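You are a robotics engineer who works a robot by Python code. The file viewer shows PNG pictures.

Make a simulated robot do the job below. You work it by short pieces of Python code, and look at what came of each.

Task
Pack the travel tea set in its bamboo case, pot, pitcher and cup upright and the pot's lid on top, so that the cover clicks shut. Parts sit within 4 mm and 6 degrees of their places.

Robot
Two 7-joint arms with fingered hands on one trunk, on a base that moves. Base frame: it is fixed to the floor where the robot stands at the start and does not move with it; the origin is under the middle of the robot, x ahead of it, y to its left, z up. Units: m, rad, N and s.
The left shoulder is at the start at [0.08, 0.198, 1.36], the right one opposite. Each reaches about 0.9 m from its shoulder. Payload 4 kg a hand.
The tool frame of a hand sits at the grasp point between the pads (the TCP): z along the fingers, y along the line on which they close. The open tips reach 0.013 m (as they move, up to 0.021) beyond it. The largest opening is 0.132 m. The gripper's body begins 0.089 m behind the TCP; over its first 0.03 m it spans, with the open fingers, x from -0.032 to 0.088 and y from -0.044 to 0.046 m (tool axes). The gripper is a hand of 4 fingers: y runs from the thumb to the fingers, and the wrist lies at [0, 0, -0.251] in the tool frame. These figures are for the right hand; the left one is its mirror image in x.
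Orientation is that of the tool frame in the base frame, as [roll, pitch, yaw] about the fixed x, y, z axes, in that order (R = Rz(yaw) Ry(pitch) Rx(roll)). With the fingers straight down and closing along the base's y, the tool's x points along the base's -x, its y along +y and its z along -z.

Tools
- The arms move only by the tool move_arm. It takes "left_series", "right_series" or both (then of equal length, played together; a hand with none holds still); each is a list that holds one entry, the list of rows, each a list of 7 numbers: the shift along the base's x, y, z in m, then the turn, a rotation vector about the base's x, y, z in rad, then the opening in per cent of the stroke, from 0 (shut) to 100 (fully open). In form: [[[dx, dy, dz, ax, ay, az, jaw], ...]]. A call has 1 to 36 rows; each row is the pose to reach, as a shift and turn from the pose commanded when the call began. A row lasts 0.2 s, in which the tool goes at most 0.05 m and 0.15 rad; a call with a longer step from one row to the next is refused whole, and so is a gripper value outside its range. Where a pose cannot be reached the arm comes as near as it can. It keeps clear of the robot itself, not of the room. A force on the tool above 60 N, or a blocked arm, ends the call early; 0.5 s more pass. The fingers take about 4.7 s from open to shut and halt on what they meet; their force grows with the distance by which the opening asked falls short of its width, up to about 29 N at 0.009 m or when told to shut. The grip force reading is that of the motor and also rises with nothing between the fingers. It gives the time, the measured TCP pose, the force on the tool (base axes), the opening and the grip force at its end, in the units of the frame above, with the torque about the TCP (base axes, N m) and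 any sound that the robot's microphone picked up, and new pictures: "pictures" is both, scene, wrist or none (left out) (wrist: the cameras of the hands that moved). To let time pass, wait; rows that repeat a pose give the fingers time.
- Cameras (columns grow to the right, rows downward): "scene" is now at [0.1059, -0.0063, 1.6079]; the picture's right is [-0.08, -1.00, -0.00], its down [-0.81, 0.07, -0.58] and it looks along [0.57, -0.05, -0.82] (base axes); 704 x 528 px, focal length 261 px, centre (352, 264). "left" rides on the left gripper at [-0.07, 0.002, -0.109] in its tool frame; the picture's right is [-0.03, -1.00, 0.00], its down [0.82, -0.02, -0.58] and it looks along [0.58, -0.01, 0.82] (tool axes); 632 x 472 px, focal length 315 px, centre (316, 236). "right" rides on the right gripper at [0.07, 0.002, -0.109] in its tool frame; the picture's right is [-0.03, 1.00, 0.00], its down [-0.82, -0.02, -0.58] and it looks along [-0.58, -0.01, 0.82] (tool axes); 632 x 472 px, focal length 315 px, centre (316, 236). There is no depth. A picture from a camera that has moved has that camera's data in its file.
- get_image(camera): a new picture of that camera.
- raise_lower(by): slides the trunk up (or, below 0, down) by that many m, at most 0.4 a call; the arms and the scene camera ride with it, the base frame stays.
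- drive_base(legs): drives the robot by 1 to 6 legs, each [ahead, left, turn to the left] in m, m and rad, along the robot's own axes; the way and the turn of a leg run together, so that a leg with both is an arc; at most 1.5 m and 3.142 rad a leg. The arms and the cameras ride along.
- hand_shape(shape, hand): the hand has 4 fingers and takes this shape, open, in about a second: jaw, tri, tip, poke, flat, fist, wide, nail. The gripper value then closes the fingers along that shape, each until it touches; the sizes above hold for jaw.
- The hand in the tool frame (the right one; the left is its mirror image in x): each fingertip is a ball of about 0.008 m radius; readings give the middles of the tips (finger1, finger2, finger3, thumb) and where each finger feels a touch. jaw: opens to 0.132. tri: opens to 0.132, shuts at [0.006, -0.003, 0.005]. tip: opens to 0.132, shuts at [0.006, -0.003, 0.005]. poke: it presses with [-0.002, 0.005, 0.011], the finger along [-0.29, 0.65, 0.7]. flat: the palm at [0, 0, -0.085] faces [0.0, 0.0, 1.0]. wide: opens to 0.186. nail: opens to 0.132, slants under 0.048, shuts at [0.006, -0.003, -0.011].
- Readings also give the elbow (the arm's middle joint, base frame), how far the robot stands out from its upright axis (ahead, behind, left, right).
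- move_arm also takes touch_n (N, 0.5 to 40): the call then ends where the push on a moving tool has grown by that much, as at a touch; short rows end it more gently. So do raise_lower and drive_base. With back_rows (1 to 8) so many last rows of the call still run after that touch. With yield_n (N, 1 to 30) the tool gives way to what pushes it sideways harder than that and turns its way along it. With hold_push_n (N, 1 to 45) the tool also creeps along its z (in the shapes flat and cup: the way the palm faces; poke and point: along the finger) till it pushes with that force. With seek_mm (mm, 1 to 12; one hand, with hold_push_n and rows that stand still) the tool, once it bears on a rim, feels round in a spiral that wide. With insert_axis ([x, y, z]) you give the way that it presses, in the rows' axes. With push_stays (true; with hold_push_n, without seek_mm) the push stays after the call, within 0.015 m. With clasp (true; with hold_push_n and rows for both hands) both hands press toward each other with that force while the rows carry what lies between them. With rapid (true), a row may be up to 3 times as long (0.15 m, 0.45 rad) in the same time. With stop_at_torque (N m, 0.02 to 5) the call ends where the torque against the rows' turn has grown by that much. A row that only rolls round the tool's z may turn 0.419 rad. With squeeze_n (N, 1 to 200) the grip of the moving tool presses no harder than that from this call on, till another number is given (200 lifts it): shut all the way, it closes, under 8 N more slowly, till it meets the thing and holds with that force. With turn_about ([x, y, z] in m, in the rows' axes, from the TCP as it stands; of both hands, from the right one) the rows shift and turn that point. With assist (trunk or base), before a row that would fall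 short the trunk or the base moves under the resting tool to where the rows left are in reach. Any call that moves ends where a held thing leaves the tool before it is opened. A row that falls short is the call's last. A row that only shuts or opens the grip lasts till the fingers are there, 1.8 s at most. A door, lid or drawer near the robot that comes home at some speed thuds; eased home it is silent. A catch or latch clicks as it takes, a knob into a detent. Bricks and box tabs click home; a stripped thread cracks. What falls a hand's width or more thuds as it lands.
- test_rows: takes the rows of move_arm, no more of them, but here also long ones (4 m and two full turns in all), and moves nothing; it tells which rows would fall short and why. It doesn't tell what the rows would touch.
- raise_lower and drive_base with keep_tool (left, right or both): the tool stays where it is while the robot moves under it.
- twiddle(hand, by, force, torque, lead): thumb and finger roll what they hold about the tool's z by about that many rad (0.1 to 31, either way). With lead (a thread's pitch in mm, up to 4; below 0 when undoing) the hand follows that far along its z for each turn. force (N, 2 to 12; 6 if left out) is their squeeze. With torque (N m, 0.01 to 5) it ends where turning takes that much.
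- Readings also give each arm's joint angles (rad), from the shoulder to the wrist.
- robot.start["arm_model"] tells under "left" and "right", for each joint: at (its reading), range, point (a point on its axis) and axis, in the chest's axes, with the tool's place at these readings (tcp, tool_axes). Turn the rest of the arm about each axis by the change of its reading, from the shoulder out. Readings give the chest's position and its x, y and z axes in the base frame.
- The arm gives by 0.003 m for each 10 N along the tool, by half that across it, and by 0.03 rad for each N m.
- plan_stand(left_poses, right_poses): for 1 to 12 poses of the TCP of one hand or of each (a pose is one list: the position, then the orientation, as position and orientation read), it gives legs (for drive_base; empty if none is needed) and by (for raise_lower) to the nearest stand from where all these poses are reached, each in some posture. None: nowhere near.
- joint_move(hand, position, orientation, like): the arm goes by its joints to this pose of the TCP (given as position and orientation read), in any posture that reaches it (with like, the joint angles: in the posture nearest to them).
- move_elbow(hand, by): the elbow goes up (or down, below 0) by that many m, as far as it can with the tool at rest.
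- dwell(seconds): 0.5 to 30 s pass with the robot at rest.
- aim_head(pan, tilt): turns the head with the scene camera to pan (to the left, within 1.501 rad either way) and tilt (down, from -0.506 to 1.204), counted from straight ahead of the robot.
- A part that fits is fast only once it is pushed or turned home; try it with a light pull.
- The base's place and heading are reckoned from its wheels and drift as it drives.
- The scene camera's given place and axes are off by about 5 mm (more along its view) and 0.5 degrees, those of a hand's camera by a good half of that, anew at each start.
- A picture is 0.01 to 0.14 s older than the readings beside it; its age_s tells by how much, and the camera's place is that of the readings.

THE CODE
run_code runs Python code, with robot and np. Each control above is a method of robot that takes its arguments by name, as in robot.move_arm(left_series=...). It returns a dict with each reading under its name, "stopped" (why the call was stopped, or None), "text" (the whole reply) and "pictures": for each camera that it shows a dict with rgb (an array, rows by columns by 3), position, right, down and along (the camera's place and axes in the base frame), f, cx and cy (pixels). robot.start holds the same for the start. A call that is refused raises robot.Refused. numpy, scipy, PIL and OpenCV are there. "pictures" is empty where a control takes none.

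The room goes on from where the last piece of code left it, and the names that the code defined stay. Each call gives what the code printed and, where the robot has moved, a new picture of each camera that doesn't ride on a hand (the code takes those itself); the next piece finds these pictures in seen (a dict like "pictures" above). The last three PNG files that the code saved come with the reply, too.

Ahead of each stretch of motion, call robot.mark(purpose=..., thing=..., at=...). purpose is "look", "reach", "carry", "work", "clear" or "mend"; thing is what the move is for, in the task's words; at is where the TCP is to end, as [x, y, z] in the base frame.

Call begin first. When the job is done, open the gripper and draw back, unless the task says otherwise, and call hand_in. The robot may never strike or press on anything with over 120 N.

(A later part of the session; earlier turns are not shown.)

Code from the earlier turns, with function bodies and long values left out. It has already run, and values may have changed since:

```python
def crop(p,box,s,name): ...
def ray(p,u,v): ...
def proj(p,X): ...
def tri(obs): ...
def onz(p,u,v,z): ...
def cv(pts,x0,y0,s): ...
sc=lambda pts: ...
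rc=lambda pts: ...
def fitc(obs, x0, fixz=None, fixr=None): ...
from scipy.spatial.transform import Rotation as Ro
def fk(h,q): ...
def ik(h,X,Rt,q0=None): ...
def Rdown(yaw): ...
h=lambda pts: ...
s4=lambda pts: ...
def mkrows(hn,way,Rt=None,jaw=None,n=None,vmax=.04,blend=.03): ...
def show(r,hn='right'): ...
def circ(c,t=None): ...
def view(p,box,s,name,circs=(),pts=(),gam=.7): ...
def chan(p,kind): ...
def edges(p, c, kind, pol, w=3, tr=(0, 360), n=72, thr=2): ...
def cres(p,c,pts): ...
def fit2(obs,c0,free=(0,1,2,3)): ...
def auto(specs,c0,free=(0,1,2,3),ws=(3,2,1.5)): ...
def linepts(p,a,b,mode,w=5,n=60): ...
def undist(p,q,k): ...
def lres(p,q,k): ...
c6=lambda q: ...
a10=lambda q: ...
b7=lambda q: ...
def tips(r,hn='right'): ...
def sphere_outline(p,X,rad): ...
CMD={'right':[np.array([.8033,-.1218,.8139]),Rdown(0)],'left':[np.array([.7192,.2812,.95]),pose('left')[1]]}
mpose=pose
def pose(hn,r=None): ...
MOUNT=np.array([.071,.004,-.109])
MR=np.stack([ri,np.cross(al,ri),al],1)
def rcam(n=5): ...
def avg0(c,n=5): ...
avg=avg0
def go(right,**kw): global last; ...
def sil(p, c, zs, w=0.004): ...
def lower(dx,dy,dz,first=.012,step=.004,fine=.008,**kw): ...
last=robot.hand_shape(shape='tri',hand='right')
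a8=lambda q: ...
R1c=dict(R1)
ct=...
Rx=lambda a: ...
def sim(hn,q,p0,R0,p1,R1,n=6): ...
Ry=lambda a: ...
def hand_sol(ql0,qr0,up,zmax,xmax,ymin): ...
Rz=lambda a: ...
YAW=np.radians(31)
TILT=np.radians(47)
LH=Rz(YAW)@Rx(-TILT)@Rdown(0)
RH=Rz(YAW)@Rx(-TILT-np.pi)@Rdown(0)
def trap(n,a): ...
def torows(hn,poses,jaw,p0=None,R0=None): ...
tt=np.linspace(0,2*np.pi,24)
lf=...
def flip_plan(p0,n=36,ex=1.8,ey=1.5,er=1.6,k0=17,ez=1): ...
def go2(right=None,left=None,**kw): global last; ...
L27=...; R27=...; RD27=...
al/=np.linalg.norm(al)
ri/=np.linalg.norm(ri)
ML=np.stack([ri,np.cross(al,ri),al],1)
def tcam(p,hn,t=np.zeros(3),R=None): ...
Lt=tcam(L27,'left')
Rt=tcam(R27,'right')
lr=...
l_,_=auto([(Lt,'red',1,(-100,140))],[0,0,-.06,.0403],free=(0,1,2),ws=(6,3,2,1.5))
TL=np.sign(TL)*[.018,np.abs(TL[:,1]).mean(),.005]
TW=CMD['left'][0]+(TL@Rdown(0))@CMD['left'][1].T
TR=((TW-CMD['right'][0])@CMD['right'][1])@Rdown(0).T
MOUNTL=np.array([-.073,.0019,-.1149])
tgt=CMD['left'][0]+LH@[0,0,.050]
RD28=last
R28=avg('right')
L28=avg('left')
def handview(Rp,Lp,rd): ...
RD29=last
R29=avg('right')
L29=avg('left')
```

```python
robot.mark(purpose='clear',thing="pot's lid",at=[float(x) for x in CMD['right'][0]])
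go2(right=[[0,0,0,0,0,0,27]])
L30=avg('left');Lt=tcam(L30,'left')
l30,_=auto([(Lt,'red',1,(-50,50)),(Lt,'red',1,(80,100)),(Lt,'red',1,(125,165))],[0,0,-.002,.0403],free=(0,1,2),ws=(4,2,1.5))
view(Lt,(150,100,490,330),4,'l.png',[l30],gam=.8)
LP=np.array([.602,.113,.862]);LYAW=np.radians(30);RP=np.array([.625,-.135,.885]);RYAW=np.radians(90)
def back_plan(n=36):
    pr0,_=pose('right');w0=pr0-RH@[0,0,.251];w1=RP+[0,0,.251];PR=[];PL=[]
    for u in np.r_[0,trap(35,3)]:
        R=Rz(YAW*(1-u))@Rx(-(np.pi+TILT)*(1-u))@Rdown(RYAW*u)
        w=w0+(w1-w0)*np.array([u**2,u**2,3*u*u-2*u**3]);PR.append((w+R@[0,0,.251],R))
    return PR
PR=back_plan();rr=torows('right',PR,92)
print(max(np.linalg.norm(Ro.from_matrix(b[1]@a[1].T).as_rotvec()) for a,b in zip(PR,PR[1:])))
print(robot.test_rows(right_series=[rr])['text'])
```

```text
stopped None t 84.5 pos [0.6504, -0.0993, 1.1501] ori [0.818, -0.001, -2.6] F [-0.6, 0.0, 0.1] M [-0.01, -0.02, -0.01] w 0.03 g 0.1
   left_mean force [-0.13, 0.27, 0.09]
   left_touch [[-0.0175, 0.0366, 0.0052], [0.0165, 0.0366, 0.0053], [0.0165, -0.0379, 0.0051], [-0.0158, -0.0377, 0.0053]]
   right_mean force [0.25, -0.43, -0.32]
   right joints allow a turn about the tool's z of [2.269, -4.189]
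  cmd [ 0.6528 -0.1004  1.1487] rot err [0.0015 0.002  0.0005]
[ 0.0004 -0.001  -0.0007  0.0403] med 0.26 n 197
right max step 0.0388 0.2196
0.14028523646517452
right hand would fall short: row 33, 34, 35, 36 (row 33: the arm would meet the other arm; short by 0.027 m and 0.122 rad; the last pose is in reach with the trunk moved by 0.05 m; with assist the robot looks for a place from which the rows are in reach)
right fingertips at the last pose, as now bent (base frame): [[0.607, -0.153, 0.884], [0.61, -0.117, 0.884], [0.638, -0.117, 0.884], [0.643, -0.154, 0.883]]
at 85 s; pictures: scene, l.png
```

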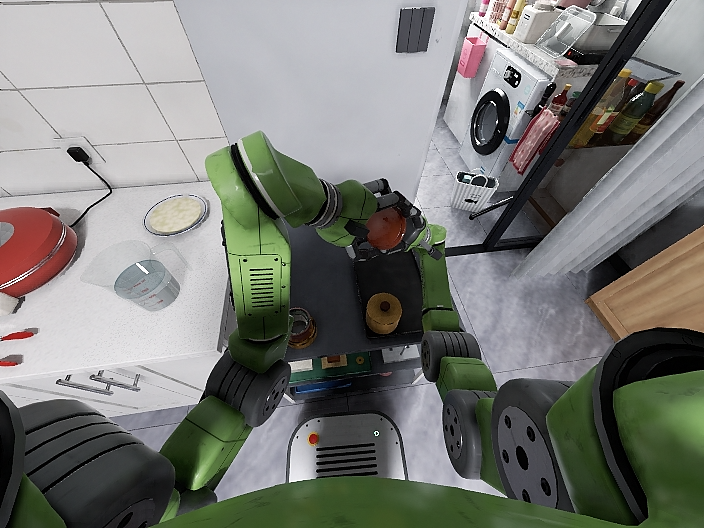

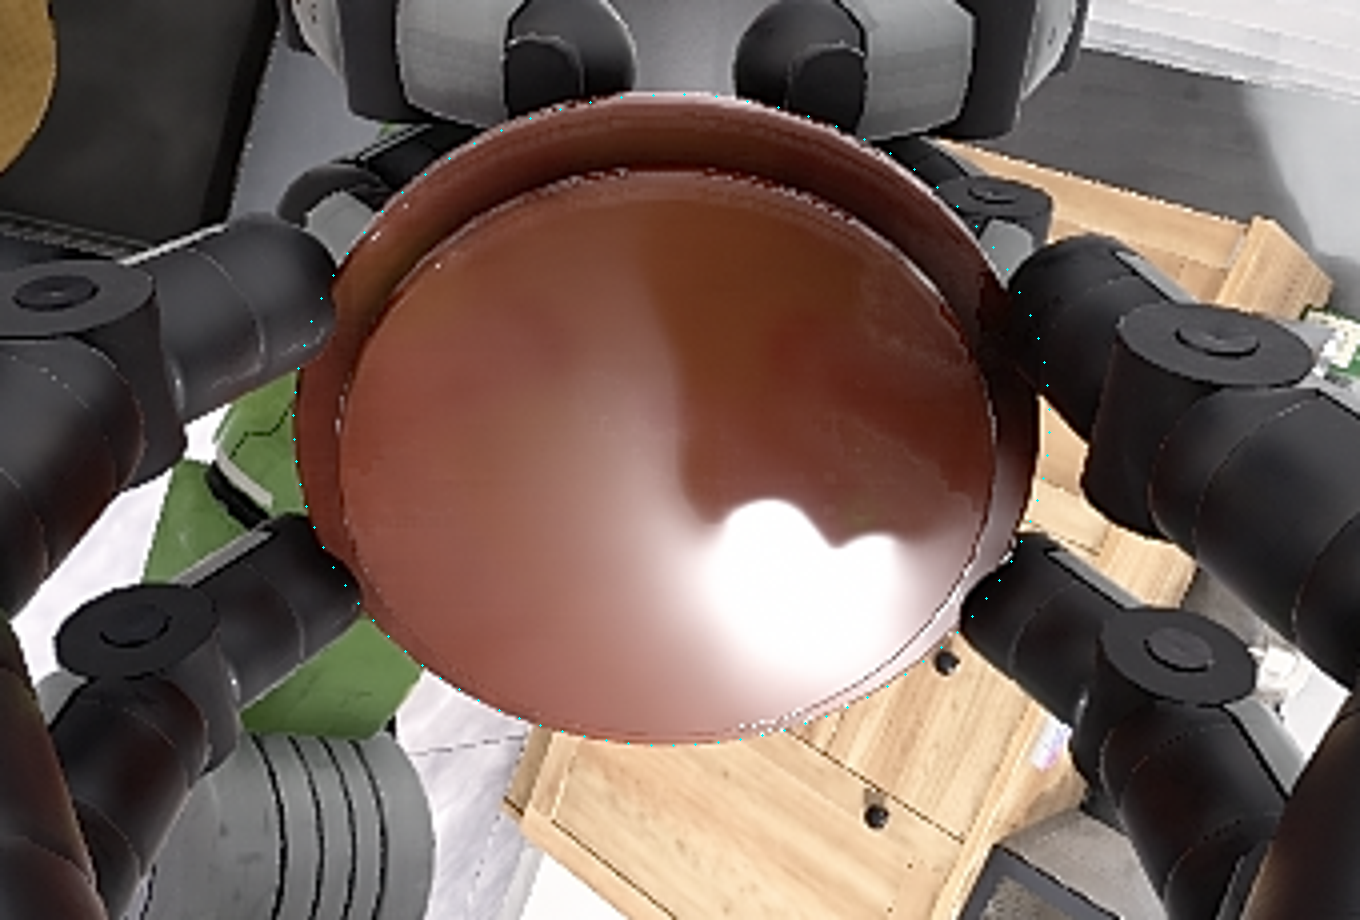

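```python
def back_plan(n=36,nl=24,er=1.4):
    pr0,_=pose('right');w0=pr0-RH@[0,0,.251];w1=RP+[0,0,.251];PR=[];PL=[]
    for u in np.r_[0,0,trap(34,3)]:
        R=Rz(YAW*(1-u))@Rx(-(np.pi+TILT)*(1-u))@Rdown(0)
        w=w0+(w1-w0)*np.array([u**2,u**2,3*u*u-2*u**3]);PR.append((w+R@[0,0,.251],R))
    pl0,Rl0=pose('left');Rl1=Rdown(LYAW);rv=Ro.from_matrix(Rl1@Rl0.T).as_rotvec()
    wl0=pl0-Rl0@[0,0,.251];wl1=LP+[0,0,.251]
    for k in range(1,n+1):
        t=np.clip((k-2)/(nl-2),0,1);u=3*t*t-2*t**3
        b=[.010,.026,.042,.05][min(k-1,3)]
        t2=np.clip((k-(nl-5))/8,0,1);v=3*t2*t2-2*t2**3
        R=Ro.from_rotvec(rv*u**er).as_matrix()@Rl0
        PL.append((wl0+(wl1-wl0)*u+R@[0,0,.251-b*(1-.4*u)*(1-v)],R))
    return PR,PL
RP=np.array([.625,-.135,.89])
PR,PL=back_plan();rr=torows('right',PR,92);ll=torows('left',PL,0)
for r_ in rr[:8]: r_[6]=27.
lidl=np.vstack([np.stack([.041*np.cos(tt),.052*np.sin(tt),.012+0*tt],1),np.stack([.01*np.cos(tt),.01*np.sin(tt),.025+0*tt],1)])
rf=np.array([[sx*.018,sy*y,z] for sx in(-1,1) for sy in(-1,1) for y,z in[(.025,.005),(.045,-.015),(.06,-.045)]])
print([round(float(np.linalg.norm((b[0]+lidl@b[1].T)[:,None]-(a[0]+rf@a[1].T)[None],axis=2).min()),3) for a,b in zip(PR,PL)][:10])
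print([np.round(b[0],3).tolist() for b in PL[::2]])
print([(np.round(a[0][:2],2).tolist(),round(float((a[0]+lf@a[1].T)[:,2].min()),3)) for a in PR[26:]])
t=robot.test_rows(right_series=[rr],left_series=[ll])['text'];print(t)
```

```text
right max step 0.04 0.1457
left max step 0.0257 0.0631
[0.016, 0.027, 0.037, 0.041, 0.045, 0.052, 0.069, 0.09, 0.123, 0.163]
[[0.622, -0.087, 1.174], [0.611, -0.067, 1.194], [0.61, -0.059, 1.187], [0.614, -0.052, 1.163], [0.617, -0.04, 1.128], [0.619, -0.022, 1.086], [0.62, -0.0, 1.041], [0.617, 0.026, 0.997], [0.614, 0.053, 0.958], [0.609, 0.079, 0.927], [0.605, 0.099, 0.9], [0.602, 0.111, 0.878], [0.602, 0.113, 0.867], [0.602, 0.113, 0.862], [0.602, 0.113, 0.862], [0.602, 0.113, 0.862], [0.602, 0.113, 0.862], [0.602, 0.113, 0.862]]
[([0.7, -0.39], 0.909), ([0.69, -0.37], 0.895), ([0.68, -0.34], 0.884), ([0.67, -0.3], 0.877), ([0.66, -0.27], 0.872), ([0.65, -0.23], 0.872), ([0.64, -0.19], 0.874), ([0.63, -0.16], 0.879), ([0.63, -0.14], 0.883), ([0.62, -0.14], 0.885)]
every row is in reach
left fingertips at the last pose, as now bent (base frame): [[0.596, 0.157, 0.857], [0.565, 0.14, 0.857], [0.607, 0.067, 0.857], [0.639, 0.086, 0.857]]
right fingertips at the last pose, as now bent (base frame): [[0.606, -0.118, 0.889], [0.642, -0.121, 0.889], [0.642, -0.149, 0.889], [0.605, -0.154, 0.888]]
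at 85 s; pictures: scene
```

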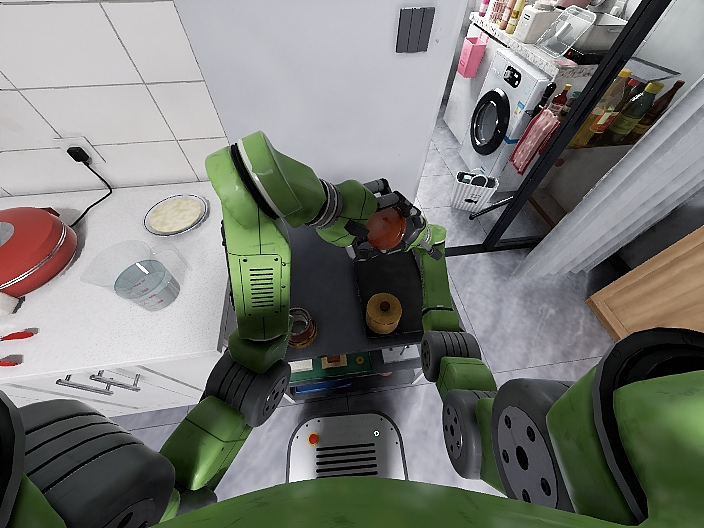

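```python
robot.mark(purpose='carry',thing="pot's lid",at=[float(x) for x in LP])
go2(rr,ll)
def lcam(): return tcam(avg('left'),'left',CMD['left'][0].copy(),mpose('left',last)[1])
L31=lcam();R31=rcam()
lid31,_=auto([(L31,'red',1,(110,130)),(L31,'red',1,(160,260)),(L31,'red',1,(290,310))],[*(L31['tcp']+[0,0,-.0015]),.0403],free=(0,1,2),ws=(4,2,1.5));print(lid31[:3]-L31['tcp'])
view(L31,(180,40,460,310),4.5,'l.png',[lid31,[.602,.1125,.779,.0498],[.6015,.1132,.831,.0403]],gam=.8)
view(R31,(0,0,632,472),2,'r.png',[ct])
```

```text
stopped None t 93.0 pos [0.6234, -0.1347, 0.8916] ori [-3.14, 0.001, 3.137] F [0.7, -0.7, -0.3] M [-0.04, -0.02, 0.03] w 0.1216 g 0.0
   left_touch [[-0.0162, 0.0365, 0.0052], [0.0175, 0.037, 0.0053], [0.0164, -0.0371, 0.0052], [-0.0157, -0.0381, 0.0049]]
   left joints allow a turn about the tool's z of [1.222, -5.061]
   right joints allow a turn about the tool's z of [2.443, -3.665]
  cmd [ 0.625 -0.135  0.89 ] rot err [-0.0016 -0.001  -0.0046]
stopped None t 93.0 pos [0.6009, 0.1139, 0.8626] ori [-3.141, 0.001, -2.617] F [0.3, 0.0, -0.5] M [-0.02, 0.0, 0.02] w 0.0682 g 9.8
   left_touch [[-0.0162, 0.0365, 0.0052], [0.0175, 0.037, 0.0053], [0.0164, -0.0371, 0.0052], [-0.0157, -0.0381, 0.0049]]
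   left joints allow a turn about the tool's z of [1.222, -5.061]
   right joints allow a turn about the tool's z of [2.443, -3.665]
  cmd [0.602 0.113 0.862] rot err [-0.     -0.0012  0.001 ]
[0.6014 0.1118 0.8599 0.0403] med 0.17 n 207
[-0.00055258 -0.00115983 -0.00212945]
at 93 s; pictures: scene, l.png, r.png
```

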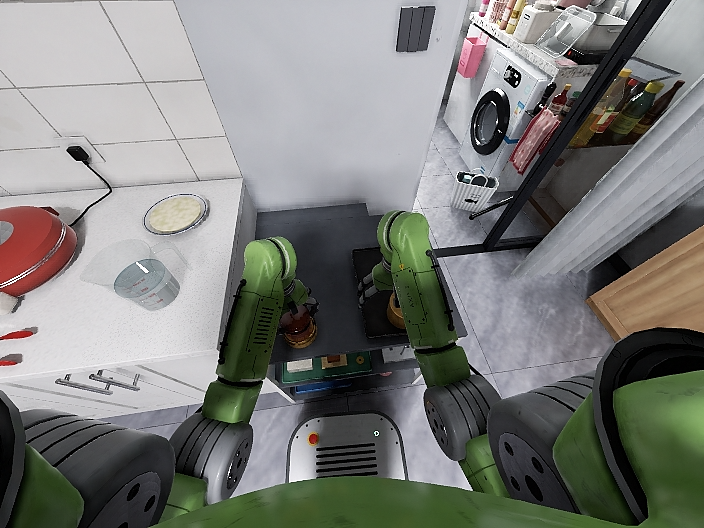

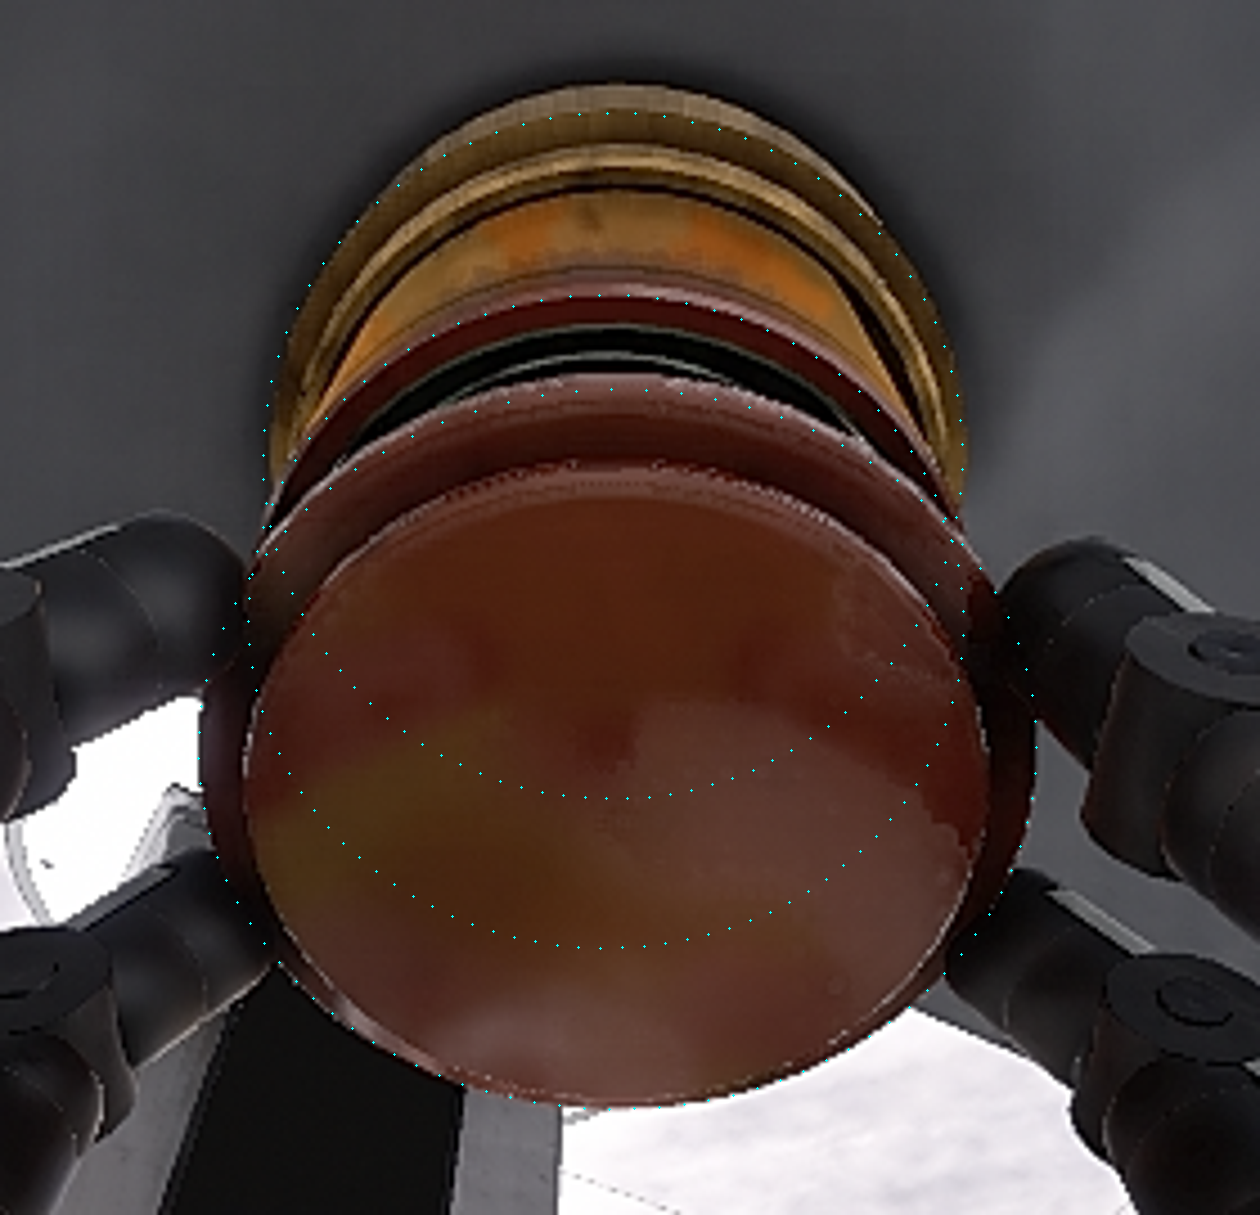

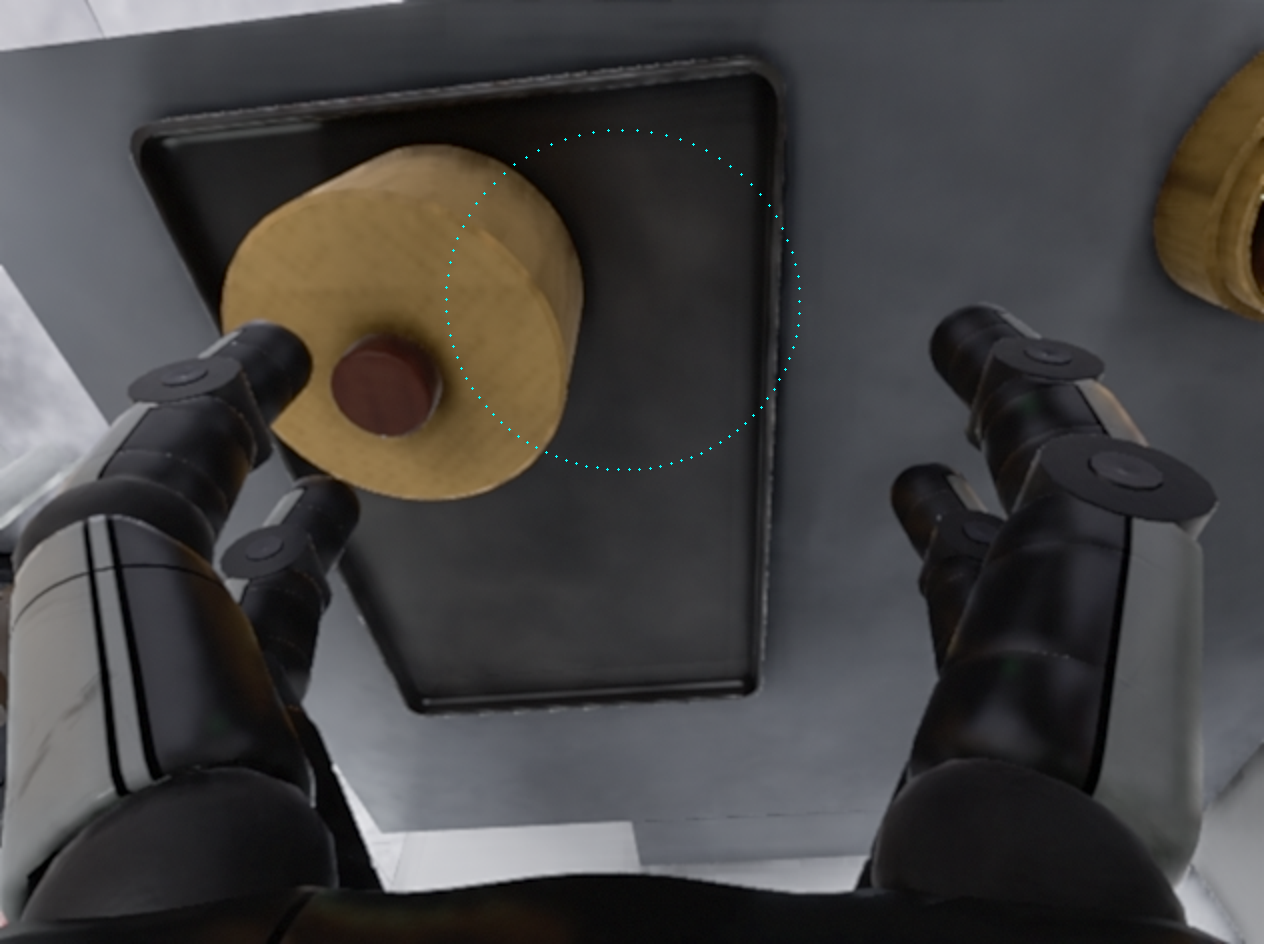

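```python
print([l for l in last['text'].splitlines() if 'sound' in l or 'heard' in l],last['chest position'],last['right_joint angles'],last['right_elbow'])
print('tray before',onz(R1c,254,87,.763).round(3),onz(R1c,494,65,.763).round(3),'now',onz(R31,68,63,.763).round(3),onz(R31,388,31,.763).round(3))
c0,e=fitc([(R31,h([(222,305),(355,189),(565,365),(435,500),(500,245)]))],[.63,-.2,.826,.05],fixr=.0502);print(c0,e)
cov31,_=auto([(R31,'wood',1,(-40,70)),(R31,'wood',1,(215,260))],c0,free=(0,1,2))
cb31,_=auto([(R31,'wood',1,(80,200))],[*cov31[:2],.755,.0502],free=(2,),ws=(5,3,2))
cs31,_=auto([(L31,'wood',1,(-50,-15)),(L31,'wood',1,(75,110))],[.602,.1125,.779,.0498],free=(0,1))
pi31,_=auto([(L31,'red',-1,(-20,80))],[.6015,.1132,.831,.037],free=(0,1,3))
po31,_=auto([(L31,'G',-1,(-35,95))],[.6015,.1132,.831,.040],free=(0,1))
view(R31,(80,40,340,280),4,'r.png',[cov31,cb31])
```

```text
[] [0.2054, -0.0006, 1.258] [-0.188, -0.658, 1.573, 1.075, 2.042, 2.639, 0.665] [0.3348, -0.1873, 1.0525]
tray before [ 0.575 -0.294  0.763] [ 0.563 -0.086  0.763] now [ 0.576 -0.295  0.763] [ 0.564 -0.086  0.763]
[ 0.6358 -0.2033  0.8255  0.0502] 0.13
[ 0.6354 -0.2027  0.8263  0.0502] med 0.1 n 141
[ 0.6354 -0.2027  0.7541  0.0502] med 0.1 n 72
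[0.6025 0.1119 0.779  0.0498] med 0.2 n 144
[0.6014 0.1123 0.831  0.0382] med 0.21 n 72
[0.6021 0.113  0.831  0.04  ] med 0.19 n 69
at 93 s; pictures: r.png
```

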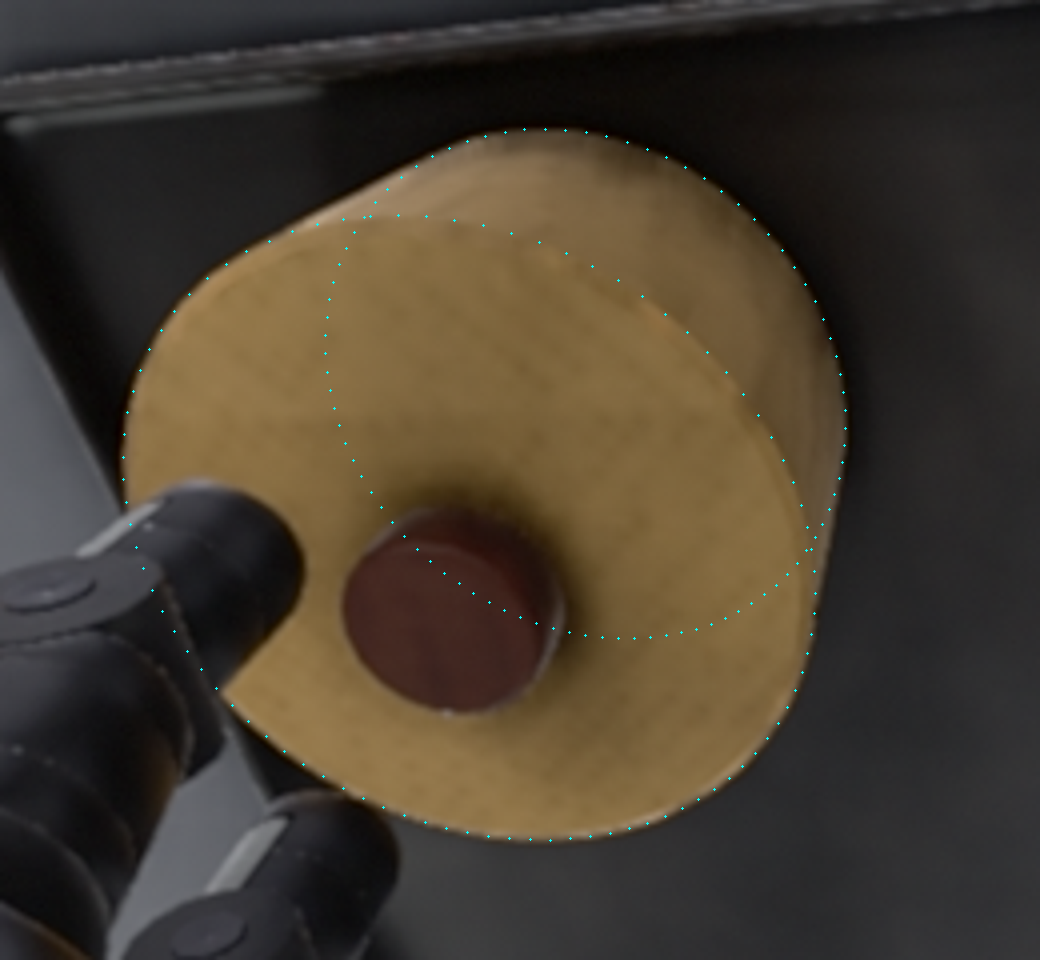

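```python
robot.mark(purpose='carry',thing="pot's lid",at=[.6026,.114,.8385])
dx,dy=.0006,.001
rows=[[dx*.5,dy*.5,-.002,0,0,0,0]]+[[dx,dy,-z,0,0,0,0] for z in(.006,.011,.015,.018,.020,.022,.0235,.025,.0265)]
go2(left=rows,touch_n=2.5)
if last['stopped']: CMD['left'][0][:2]=[.6026,.114];CMD['left'][0][2]-=.0005
L32=lcam();S32=avg('scene')
lid32,_=auto([(L32,'red',1,(110,130)),(L32,'red',1,(160,260)),(L32,'red',1,(290,310))],[*(L32['tcp']+[0,0,-.0015]),.0403],free=(0,1,2),ws=(4,2,1.5));print(lid32[:3]-L32['tcp'])
cs32,_=auto([(L32,'wood',1,(-50,-15)),(L32,'wood',1,(75,110))],[.602,.1125,.779,.0498],free=(0,1))
view(L32,(180,40,460,310),4.5,'l.png',[lid32],gam=.8)
```

```text
stopped stopped in row 10 (left hand): the force on the tool changed by as much as was asked; the commanded pose now lies on the row's line, as far along as the tool got t 95.4 pos [0.6009, 0.1141, 0.8396] ori [-3.141, 0.001, -2.617] F [0.9, -0.4, -0.1] M [-0.04, -0.04, 0.01] w 0.0682 g 10.1
   left_touch [[-0.0175, 0.0361, 0.0046], [0.017, 0.0369, 0.0054], [0.0174, -0.0377, 0.0055], [-0.0162, -0.0387, 0.0048]]
   left joints allow a turn about the tool's z of [1.396, -5.061]
   stopped in row 10 (left hand) the force on the tool changed by as much as was asked; the commanded pose now lies on the row's line, as far along as the tool got
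  cmd [0.6009 0.1141 0.8396] rot err [-0.     -0.0012  0.001 ]
[0.6023 0.1129 0.8372 0.0403] med 0.2 n 216
[-0.00033079 -0.00113631 -0.00191063]
[0.6021 0.1116 0.779  0.0498] med 0.39 n 142
at 95 s; pictures: scene, l.png
```

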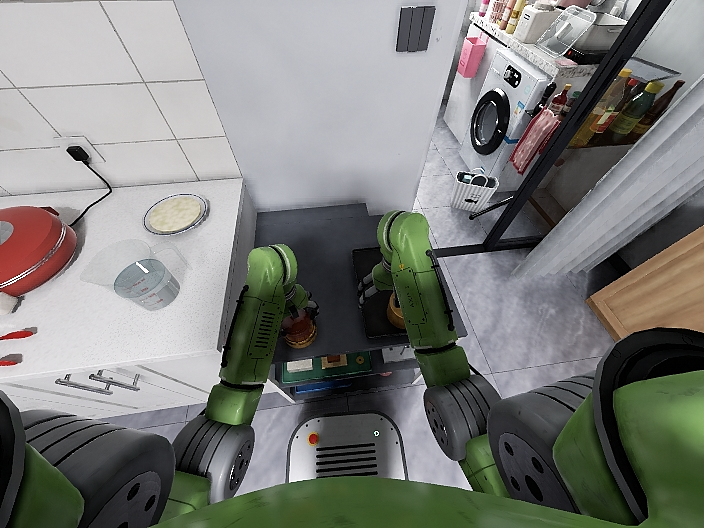

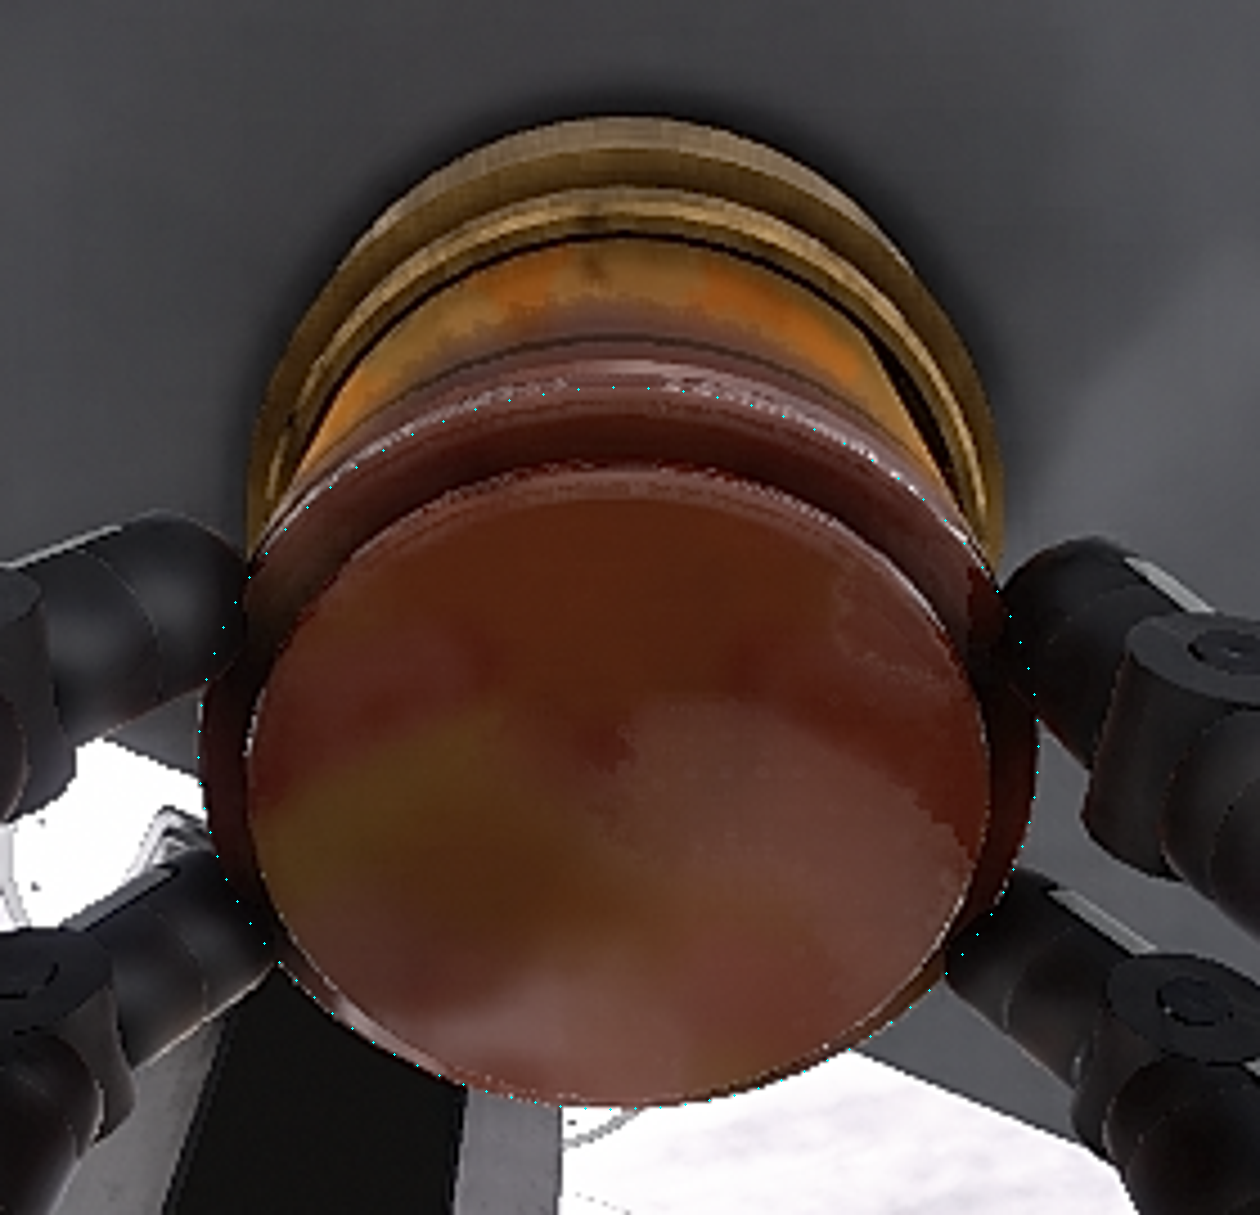

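```python
robot.mark(purpose='clear',thing="pot's lid",at=[.72,.28,.95])
go2(left=[[0,0,0,0,0,0,66]])
L33=lcam();R33=rcam()
lid33,_=auto([(L33,'red',1,(110,310))],lid32,free=(0,1,2),ws=(4,2,1.5))
cov33,_=auto([(R33,'wood',1,(-40,70)),(R33,'wood',1,(215,260))],cov31,free=(0,1,2))
view(L33,(180,40,460,310),3.5,'a.png',[lid33],gam=.8)
assert np.linalg.norm(cov33-cov31)<.002
ll=mkrows('left',[[.6026,.114,.885],[.68,.15,.952],[.72,.28,.952]],None,n=14,blend=.03)
for k,r_ in enumerate(ll):
    t=np.clip((k-3)/10,0,1);r_[5]=float((.95-LYAW)*(3*t*t-2*t**3))
tgt=[float(cov33[0]-.0008),float(cov33[1]+.0002),.817]
rr=mkrows('right',[[tgt[0],tgt[1],.885],tgt],Rdown(0),n=14,blend=.025)
t=robot.test_rows(right_series=[rr],left_series=[ll])['text'];print(t);assert 'every row' in t
robot.mark(purpose='reach',thing='cover',at=tgt)
go2(rr,ll)
R34=rcam();L34=lcam()
cov34,_=auto([(R34,'wood',1,(-120,120))],cov33,free=(0,1,2),ws=(5,3,2));print(cov34[:3]-R34['tcp'])
view(R34,(0,0,632,472),2,'r.png',[cov34,cov34-[0,0,.072,0]])
view(L34,(250,230,380,390),7,'l.png')
```

```text
stopped None t 97.3 pos [0.6016, 0.1122, 0.839] ori [3.14, 0.001, -2.617] F [-0.3, 0.3, 0.0] M [-0.02, 0.0, -0.03] w 0.0845 g 0.0
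   left_mean force [0.07, 0.11, -0.02]
   right_mean force [0.18, -0.04, -0.16]
   left joints allow a turn about the tool's z of [1.396, -5.061]
  cmd [0.6026 0.114  0.8391] rot err [ 0.0019 -0.0001  0.001 ]
[0.6016 0.114  0.8381 0.0403] med 0.11 n 72
[ 0.6354 -0.2028  0.8263  0.0502] med 0.1 n 141
every row is in reach
left fingertips at the last pose, as now bent (base frame): [[0.688, 0.324, 0.947], [0.667, 0.295, 0.947], [0.75, 0.236, 0.946], [0.772, 0.266, 0.947]]
right fingertips at the last pose, as now bent (base frame): [[0.616, -0.133, 0.812], [0.652, -0.133, 0.813], [0.652, -0.271, 0.814], [0.615, -0.27, 0.814]]
stopped None t 100.6 pos [0.6328, -0.2019, 0.8185] ori [-3.139, 0.001, 3.137] F [0.1, -0.7, 0.2] M [-0.03, 0.01, -0.01] w 0.1216 g 0.1
   left joints allow a turn about the tool's z of [1.047, -5.061]
   right joints allow a turn about the tool's z of [2.618, -3.84]
  cmd [ 0.6346 -0.2026  0.817 ] rot err [-0.0026 -0.001  -0.0046]
stopped None t 100.6 pos [0.7204, 0.2805, 0.9532] ori [-3.141, -0.002, -2.192] F [0.0, 0.2, -0.1] M [0.03, 0.02, -0.01] w 0.0845 g 0.1
   left joints allow a turn about the tool's z of [1.047, -5.061]
   right joints allow a turn about the tool's z of [2.618, -3.84]
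  cmd [0.72  0.28  0.952] rot err [-0.002   0.0007 -0.0004]
[ 0.6357 -0.2034  0.8253  0.0502] med 0.2 n 71
[ 0.00119063 -0.00081372  0.00829188]
at 101 s; pictures: scene, a.png, r.png, l.png
```

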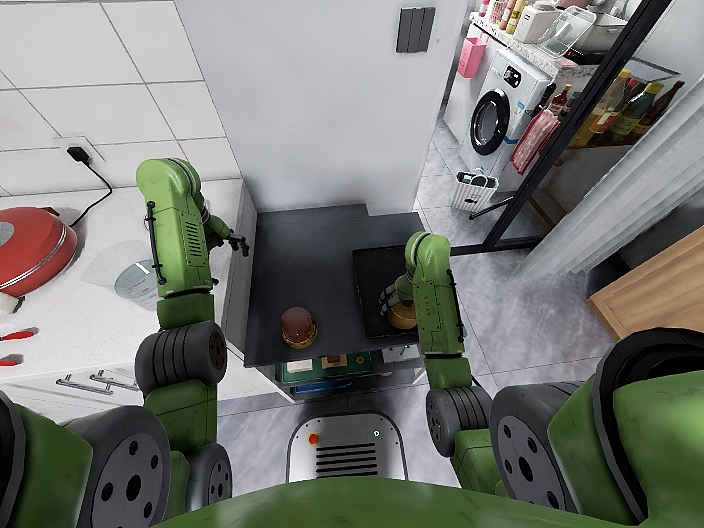

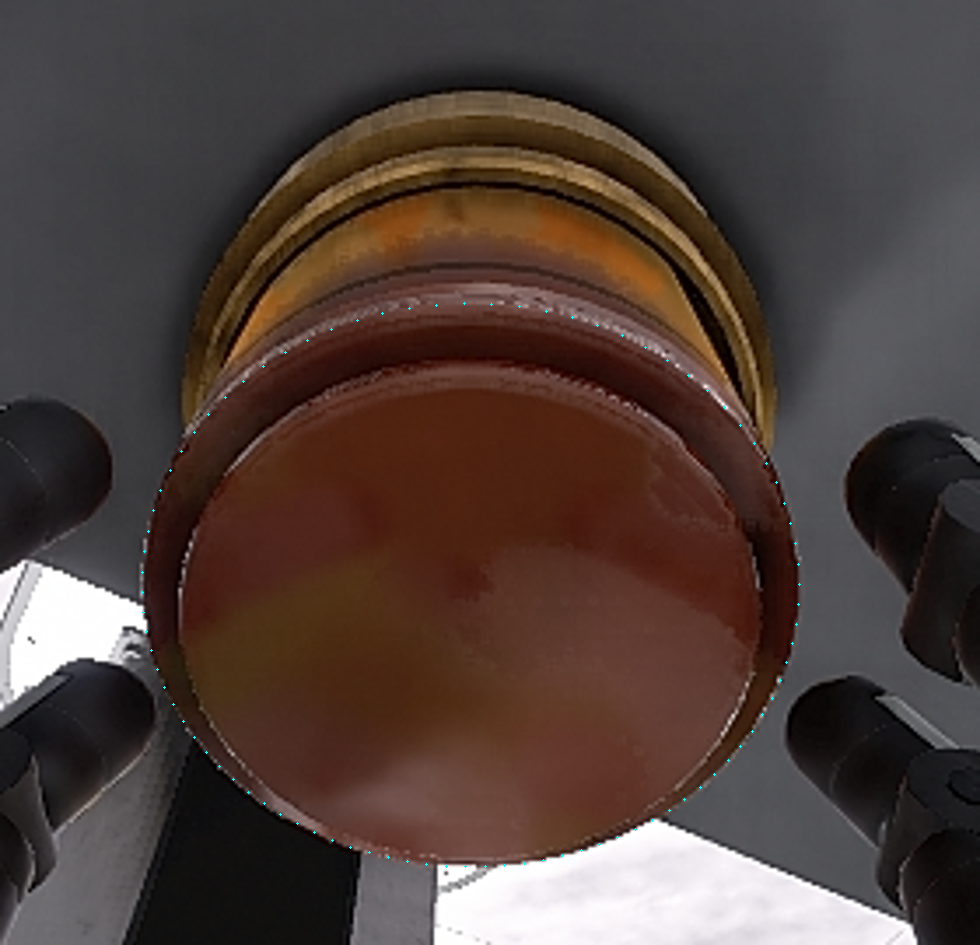

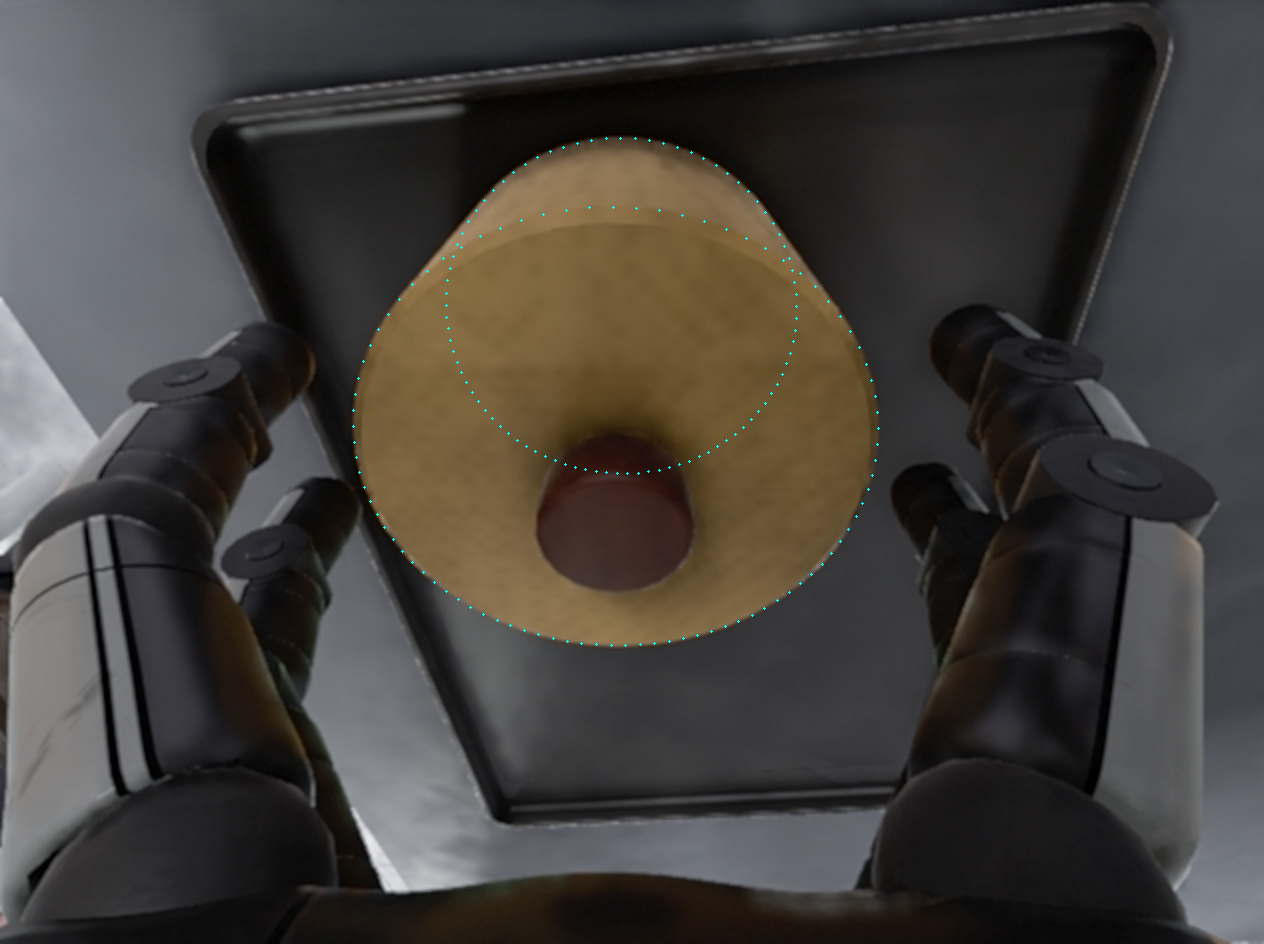

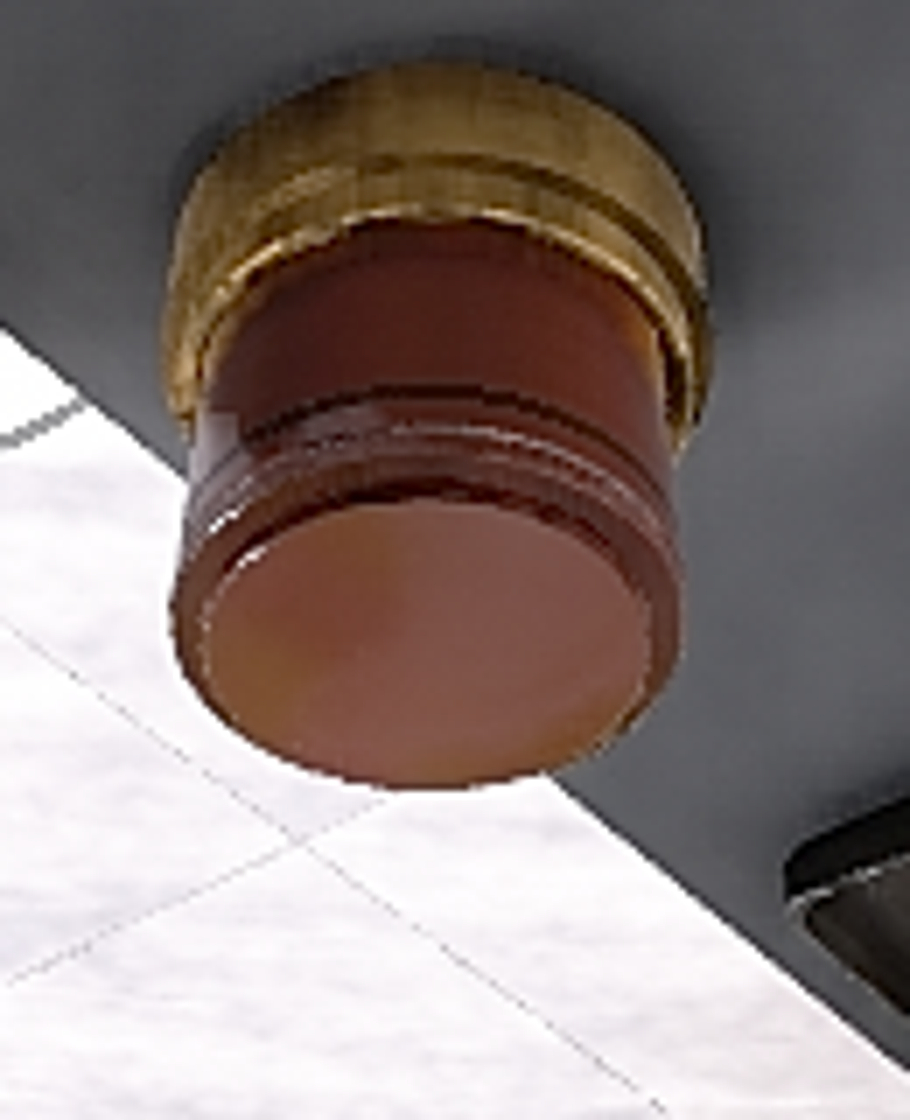

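```python
d=[.0003,-.0005,0,0,0,0]
go([d+[84],d+[0],d+[0]],squeeze_n=25);print(last['right_fingertips'])
assert all(x is not None for x in last['right_touch'])
R35=rcam()
cov35,_=auto([(R35,'wood',1,(-120,120))],cov34,free=(0,1,2),ws=(5,3,2));print(cov35[:3]-R35['tcp'])
p=CMD['right'][0];tgt=[.6012,.1124,.917]
rr=mkrows('right',[[p[0],p[1],.87],[.618,-.04,.928],[.603,.095,.928],tgt],Rdown(0),vmax=.038,blend=.035)
t=robot.test_rows(right_series=[rr])['text'];print(len(rr),t);assert 'every row' in t
robot.mark(purpose='carry',thing='cover',at=tgt)
go(rr)
R36=rcam();L36=lcam()
cov36,_=auto([(R36,'wood',1,(-120,120))],cov35+np.r_[R36['tcp']-R35['tcp'],0],free=(0,1,2),ws=(5,3,2));print(cov36[:3]-R36['tcp'])
a=sil(L36,[.6022,.112,0,.050],[.757,.762,.767,.772])
a=sil(L36,cov36,[.862,.87,.88,.89])
view(R36,(150,20,470,340),4,'r.png',[cov36,cov36-[0,0,.072,0],[.6022,.112,.779,.05]])
view(L36,(230,210,400,420),5,'l.png')
```

```text
stopped None t 103.2 pos [0.6337, -0.2029, 0.818] ori [-3.14, -0.001, 3.137] F [0.2, -1.0, -0.2] M [0.01, 0.0, 0.01] w 0.0854 g 25.8
   left_mean force [-0.36, 0.06, -0.53]
   right_mean force [0.04, -0.53, 0.07]
   right_touch [[0.018, 0.0456, 0.0046], [-0.0165, 0.0467, 0.0045], [-0.0183, -0.0486, 0.005], [0.018, -0.047, 0.0046]]
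   right joints allow a turn about the tool's z of [2.618, -3.84]
  cmd [ 0.6349 -0.2031  0.817 ] | tail: head pan, tilt: [-0.08, 0.955]
[[0.0175, 0.0508, 0.0046], [-0.0181, 0.0516, 0.0051], [-0.0175, -0.0527, 0.0046], [0.0185, -0.0515, 0.0058]]
[ 0.6363 -0.2036  0.8258  0.0502] med 0.31 n 68
[ 0.00144529 -0.00059662  0.00880679]
15 every row is in reach
right fingertips at the last pose, as now bent (base frame): [[0.583, 0.164, 0.913], [0.619, 0.164, 0.913], [0.618, 0.06, 0.914], [0.581, 0.061, 0.914]]
stopped None t 107.3 pos [0.6008, 0.1145, 0.9195] ori [-3.139, 0.001, 3.137] F [0.1, 0.0, -1.3] M [-0.01, -0.01, 0.0] w 0.0848 g 25.5
   right_touch [[0.0179, 0.0454, 0.0055], [-0.0174, 0.0475, 0.0045], [-0.0182, -0.048, 0.0051], [0.0186, -0.0471, 0.0038]]
   right joints allow a turn about the tool's z of [1.92, -4.363]
  cmd [0.6012 0.1124 0.917 ] | tail: head pan, tilt: [-0.08, 0.955]
[0.6051 0.1117 0.9241 0.0502] med 0.26 n 67
[ 0.00392899 -0.00068854  0.00710557]
lat dir [ 0.821 -0.57 ]
[[ 0.757 -0.15  50.   ]
 [ 0.762  0.6   48.9  ]
 [ 0.767 -0.15  48.95 ]
 [ 0.772 -0.025 49.825]]
lat dir [ 0.827 -0.563]
[[ 0.862 -2.025 49.825]
 [ 0.87  -2.075 49.775]
 [ 0.88  -2.05  49.65 ]
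 [ 0.89  -1.95  49.35 ]]
at 107 s; pictures: scene, r.png, l.png
```

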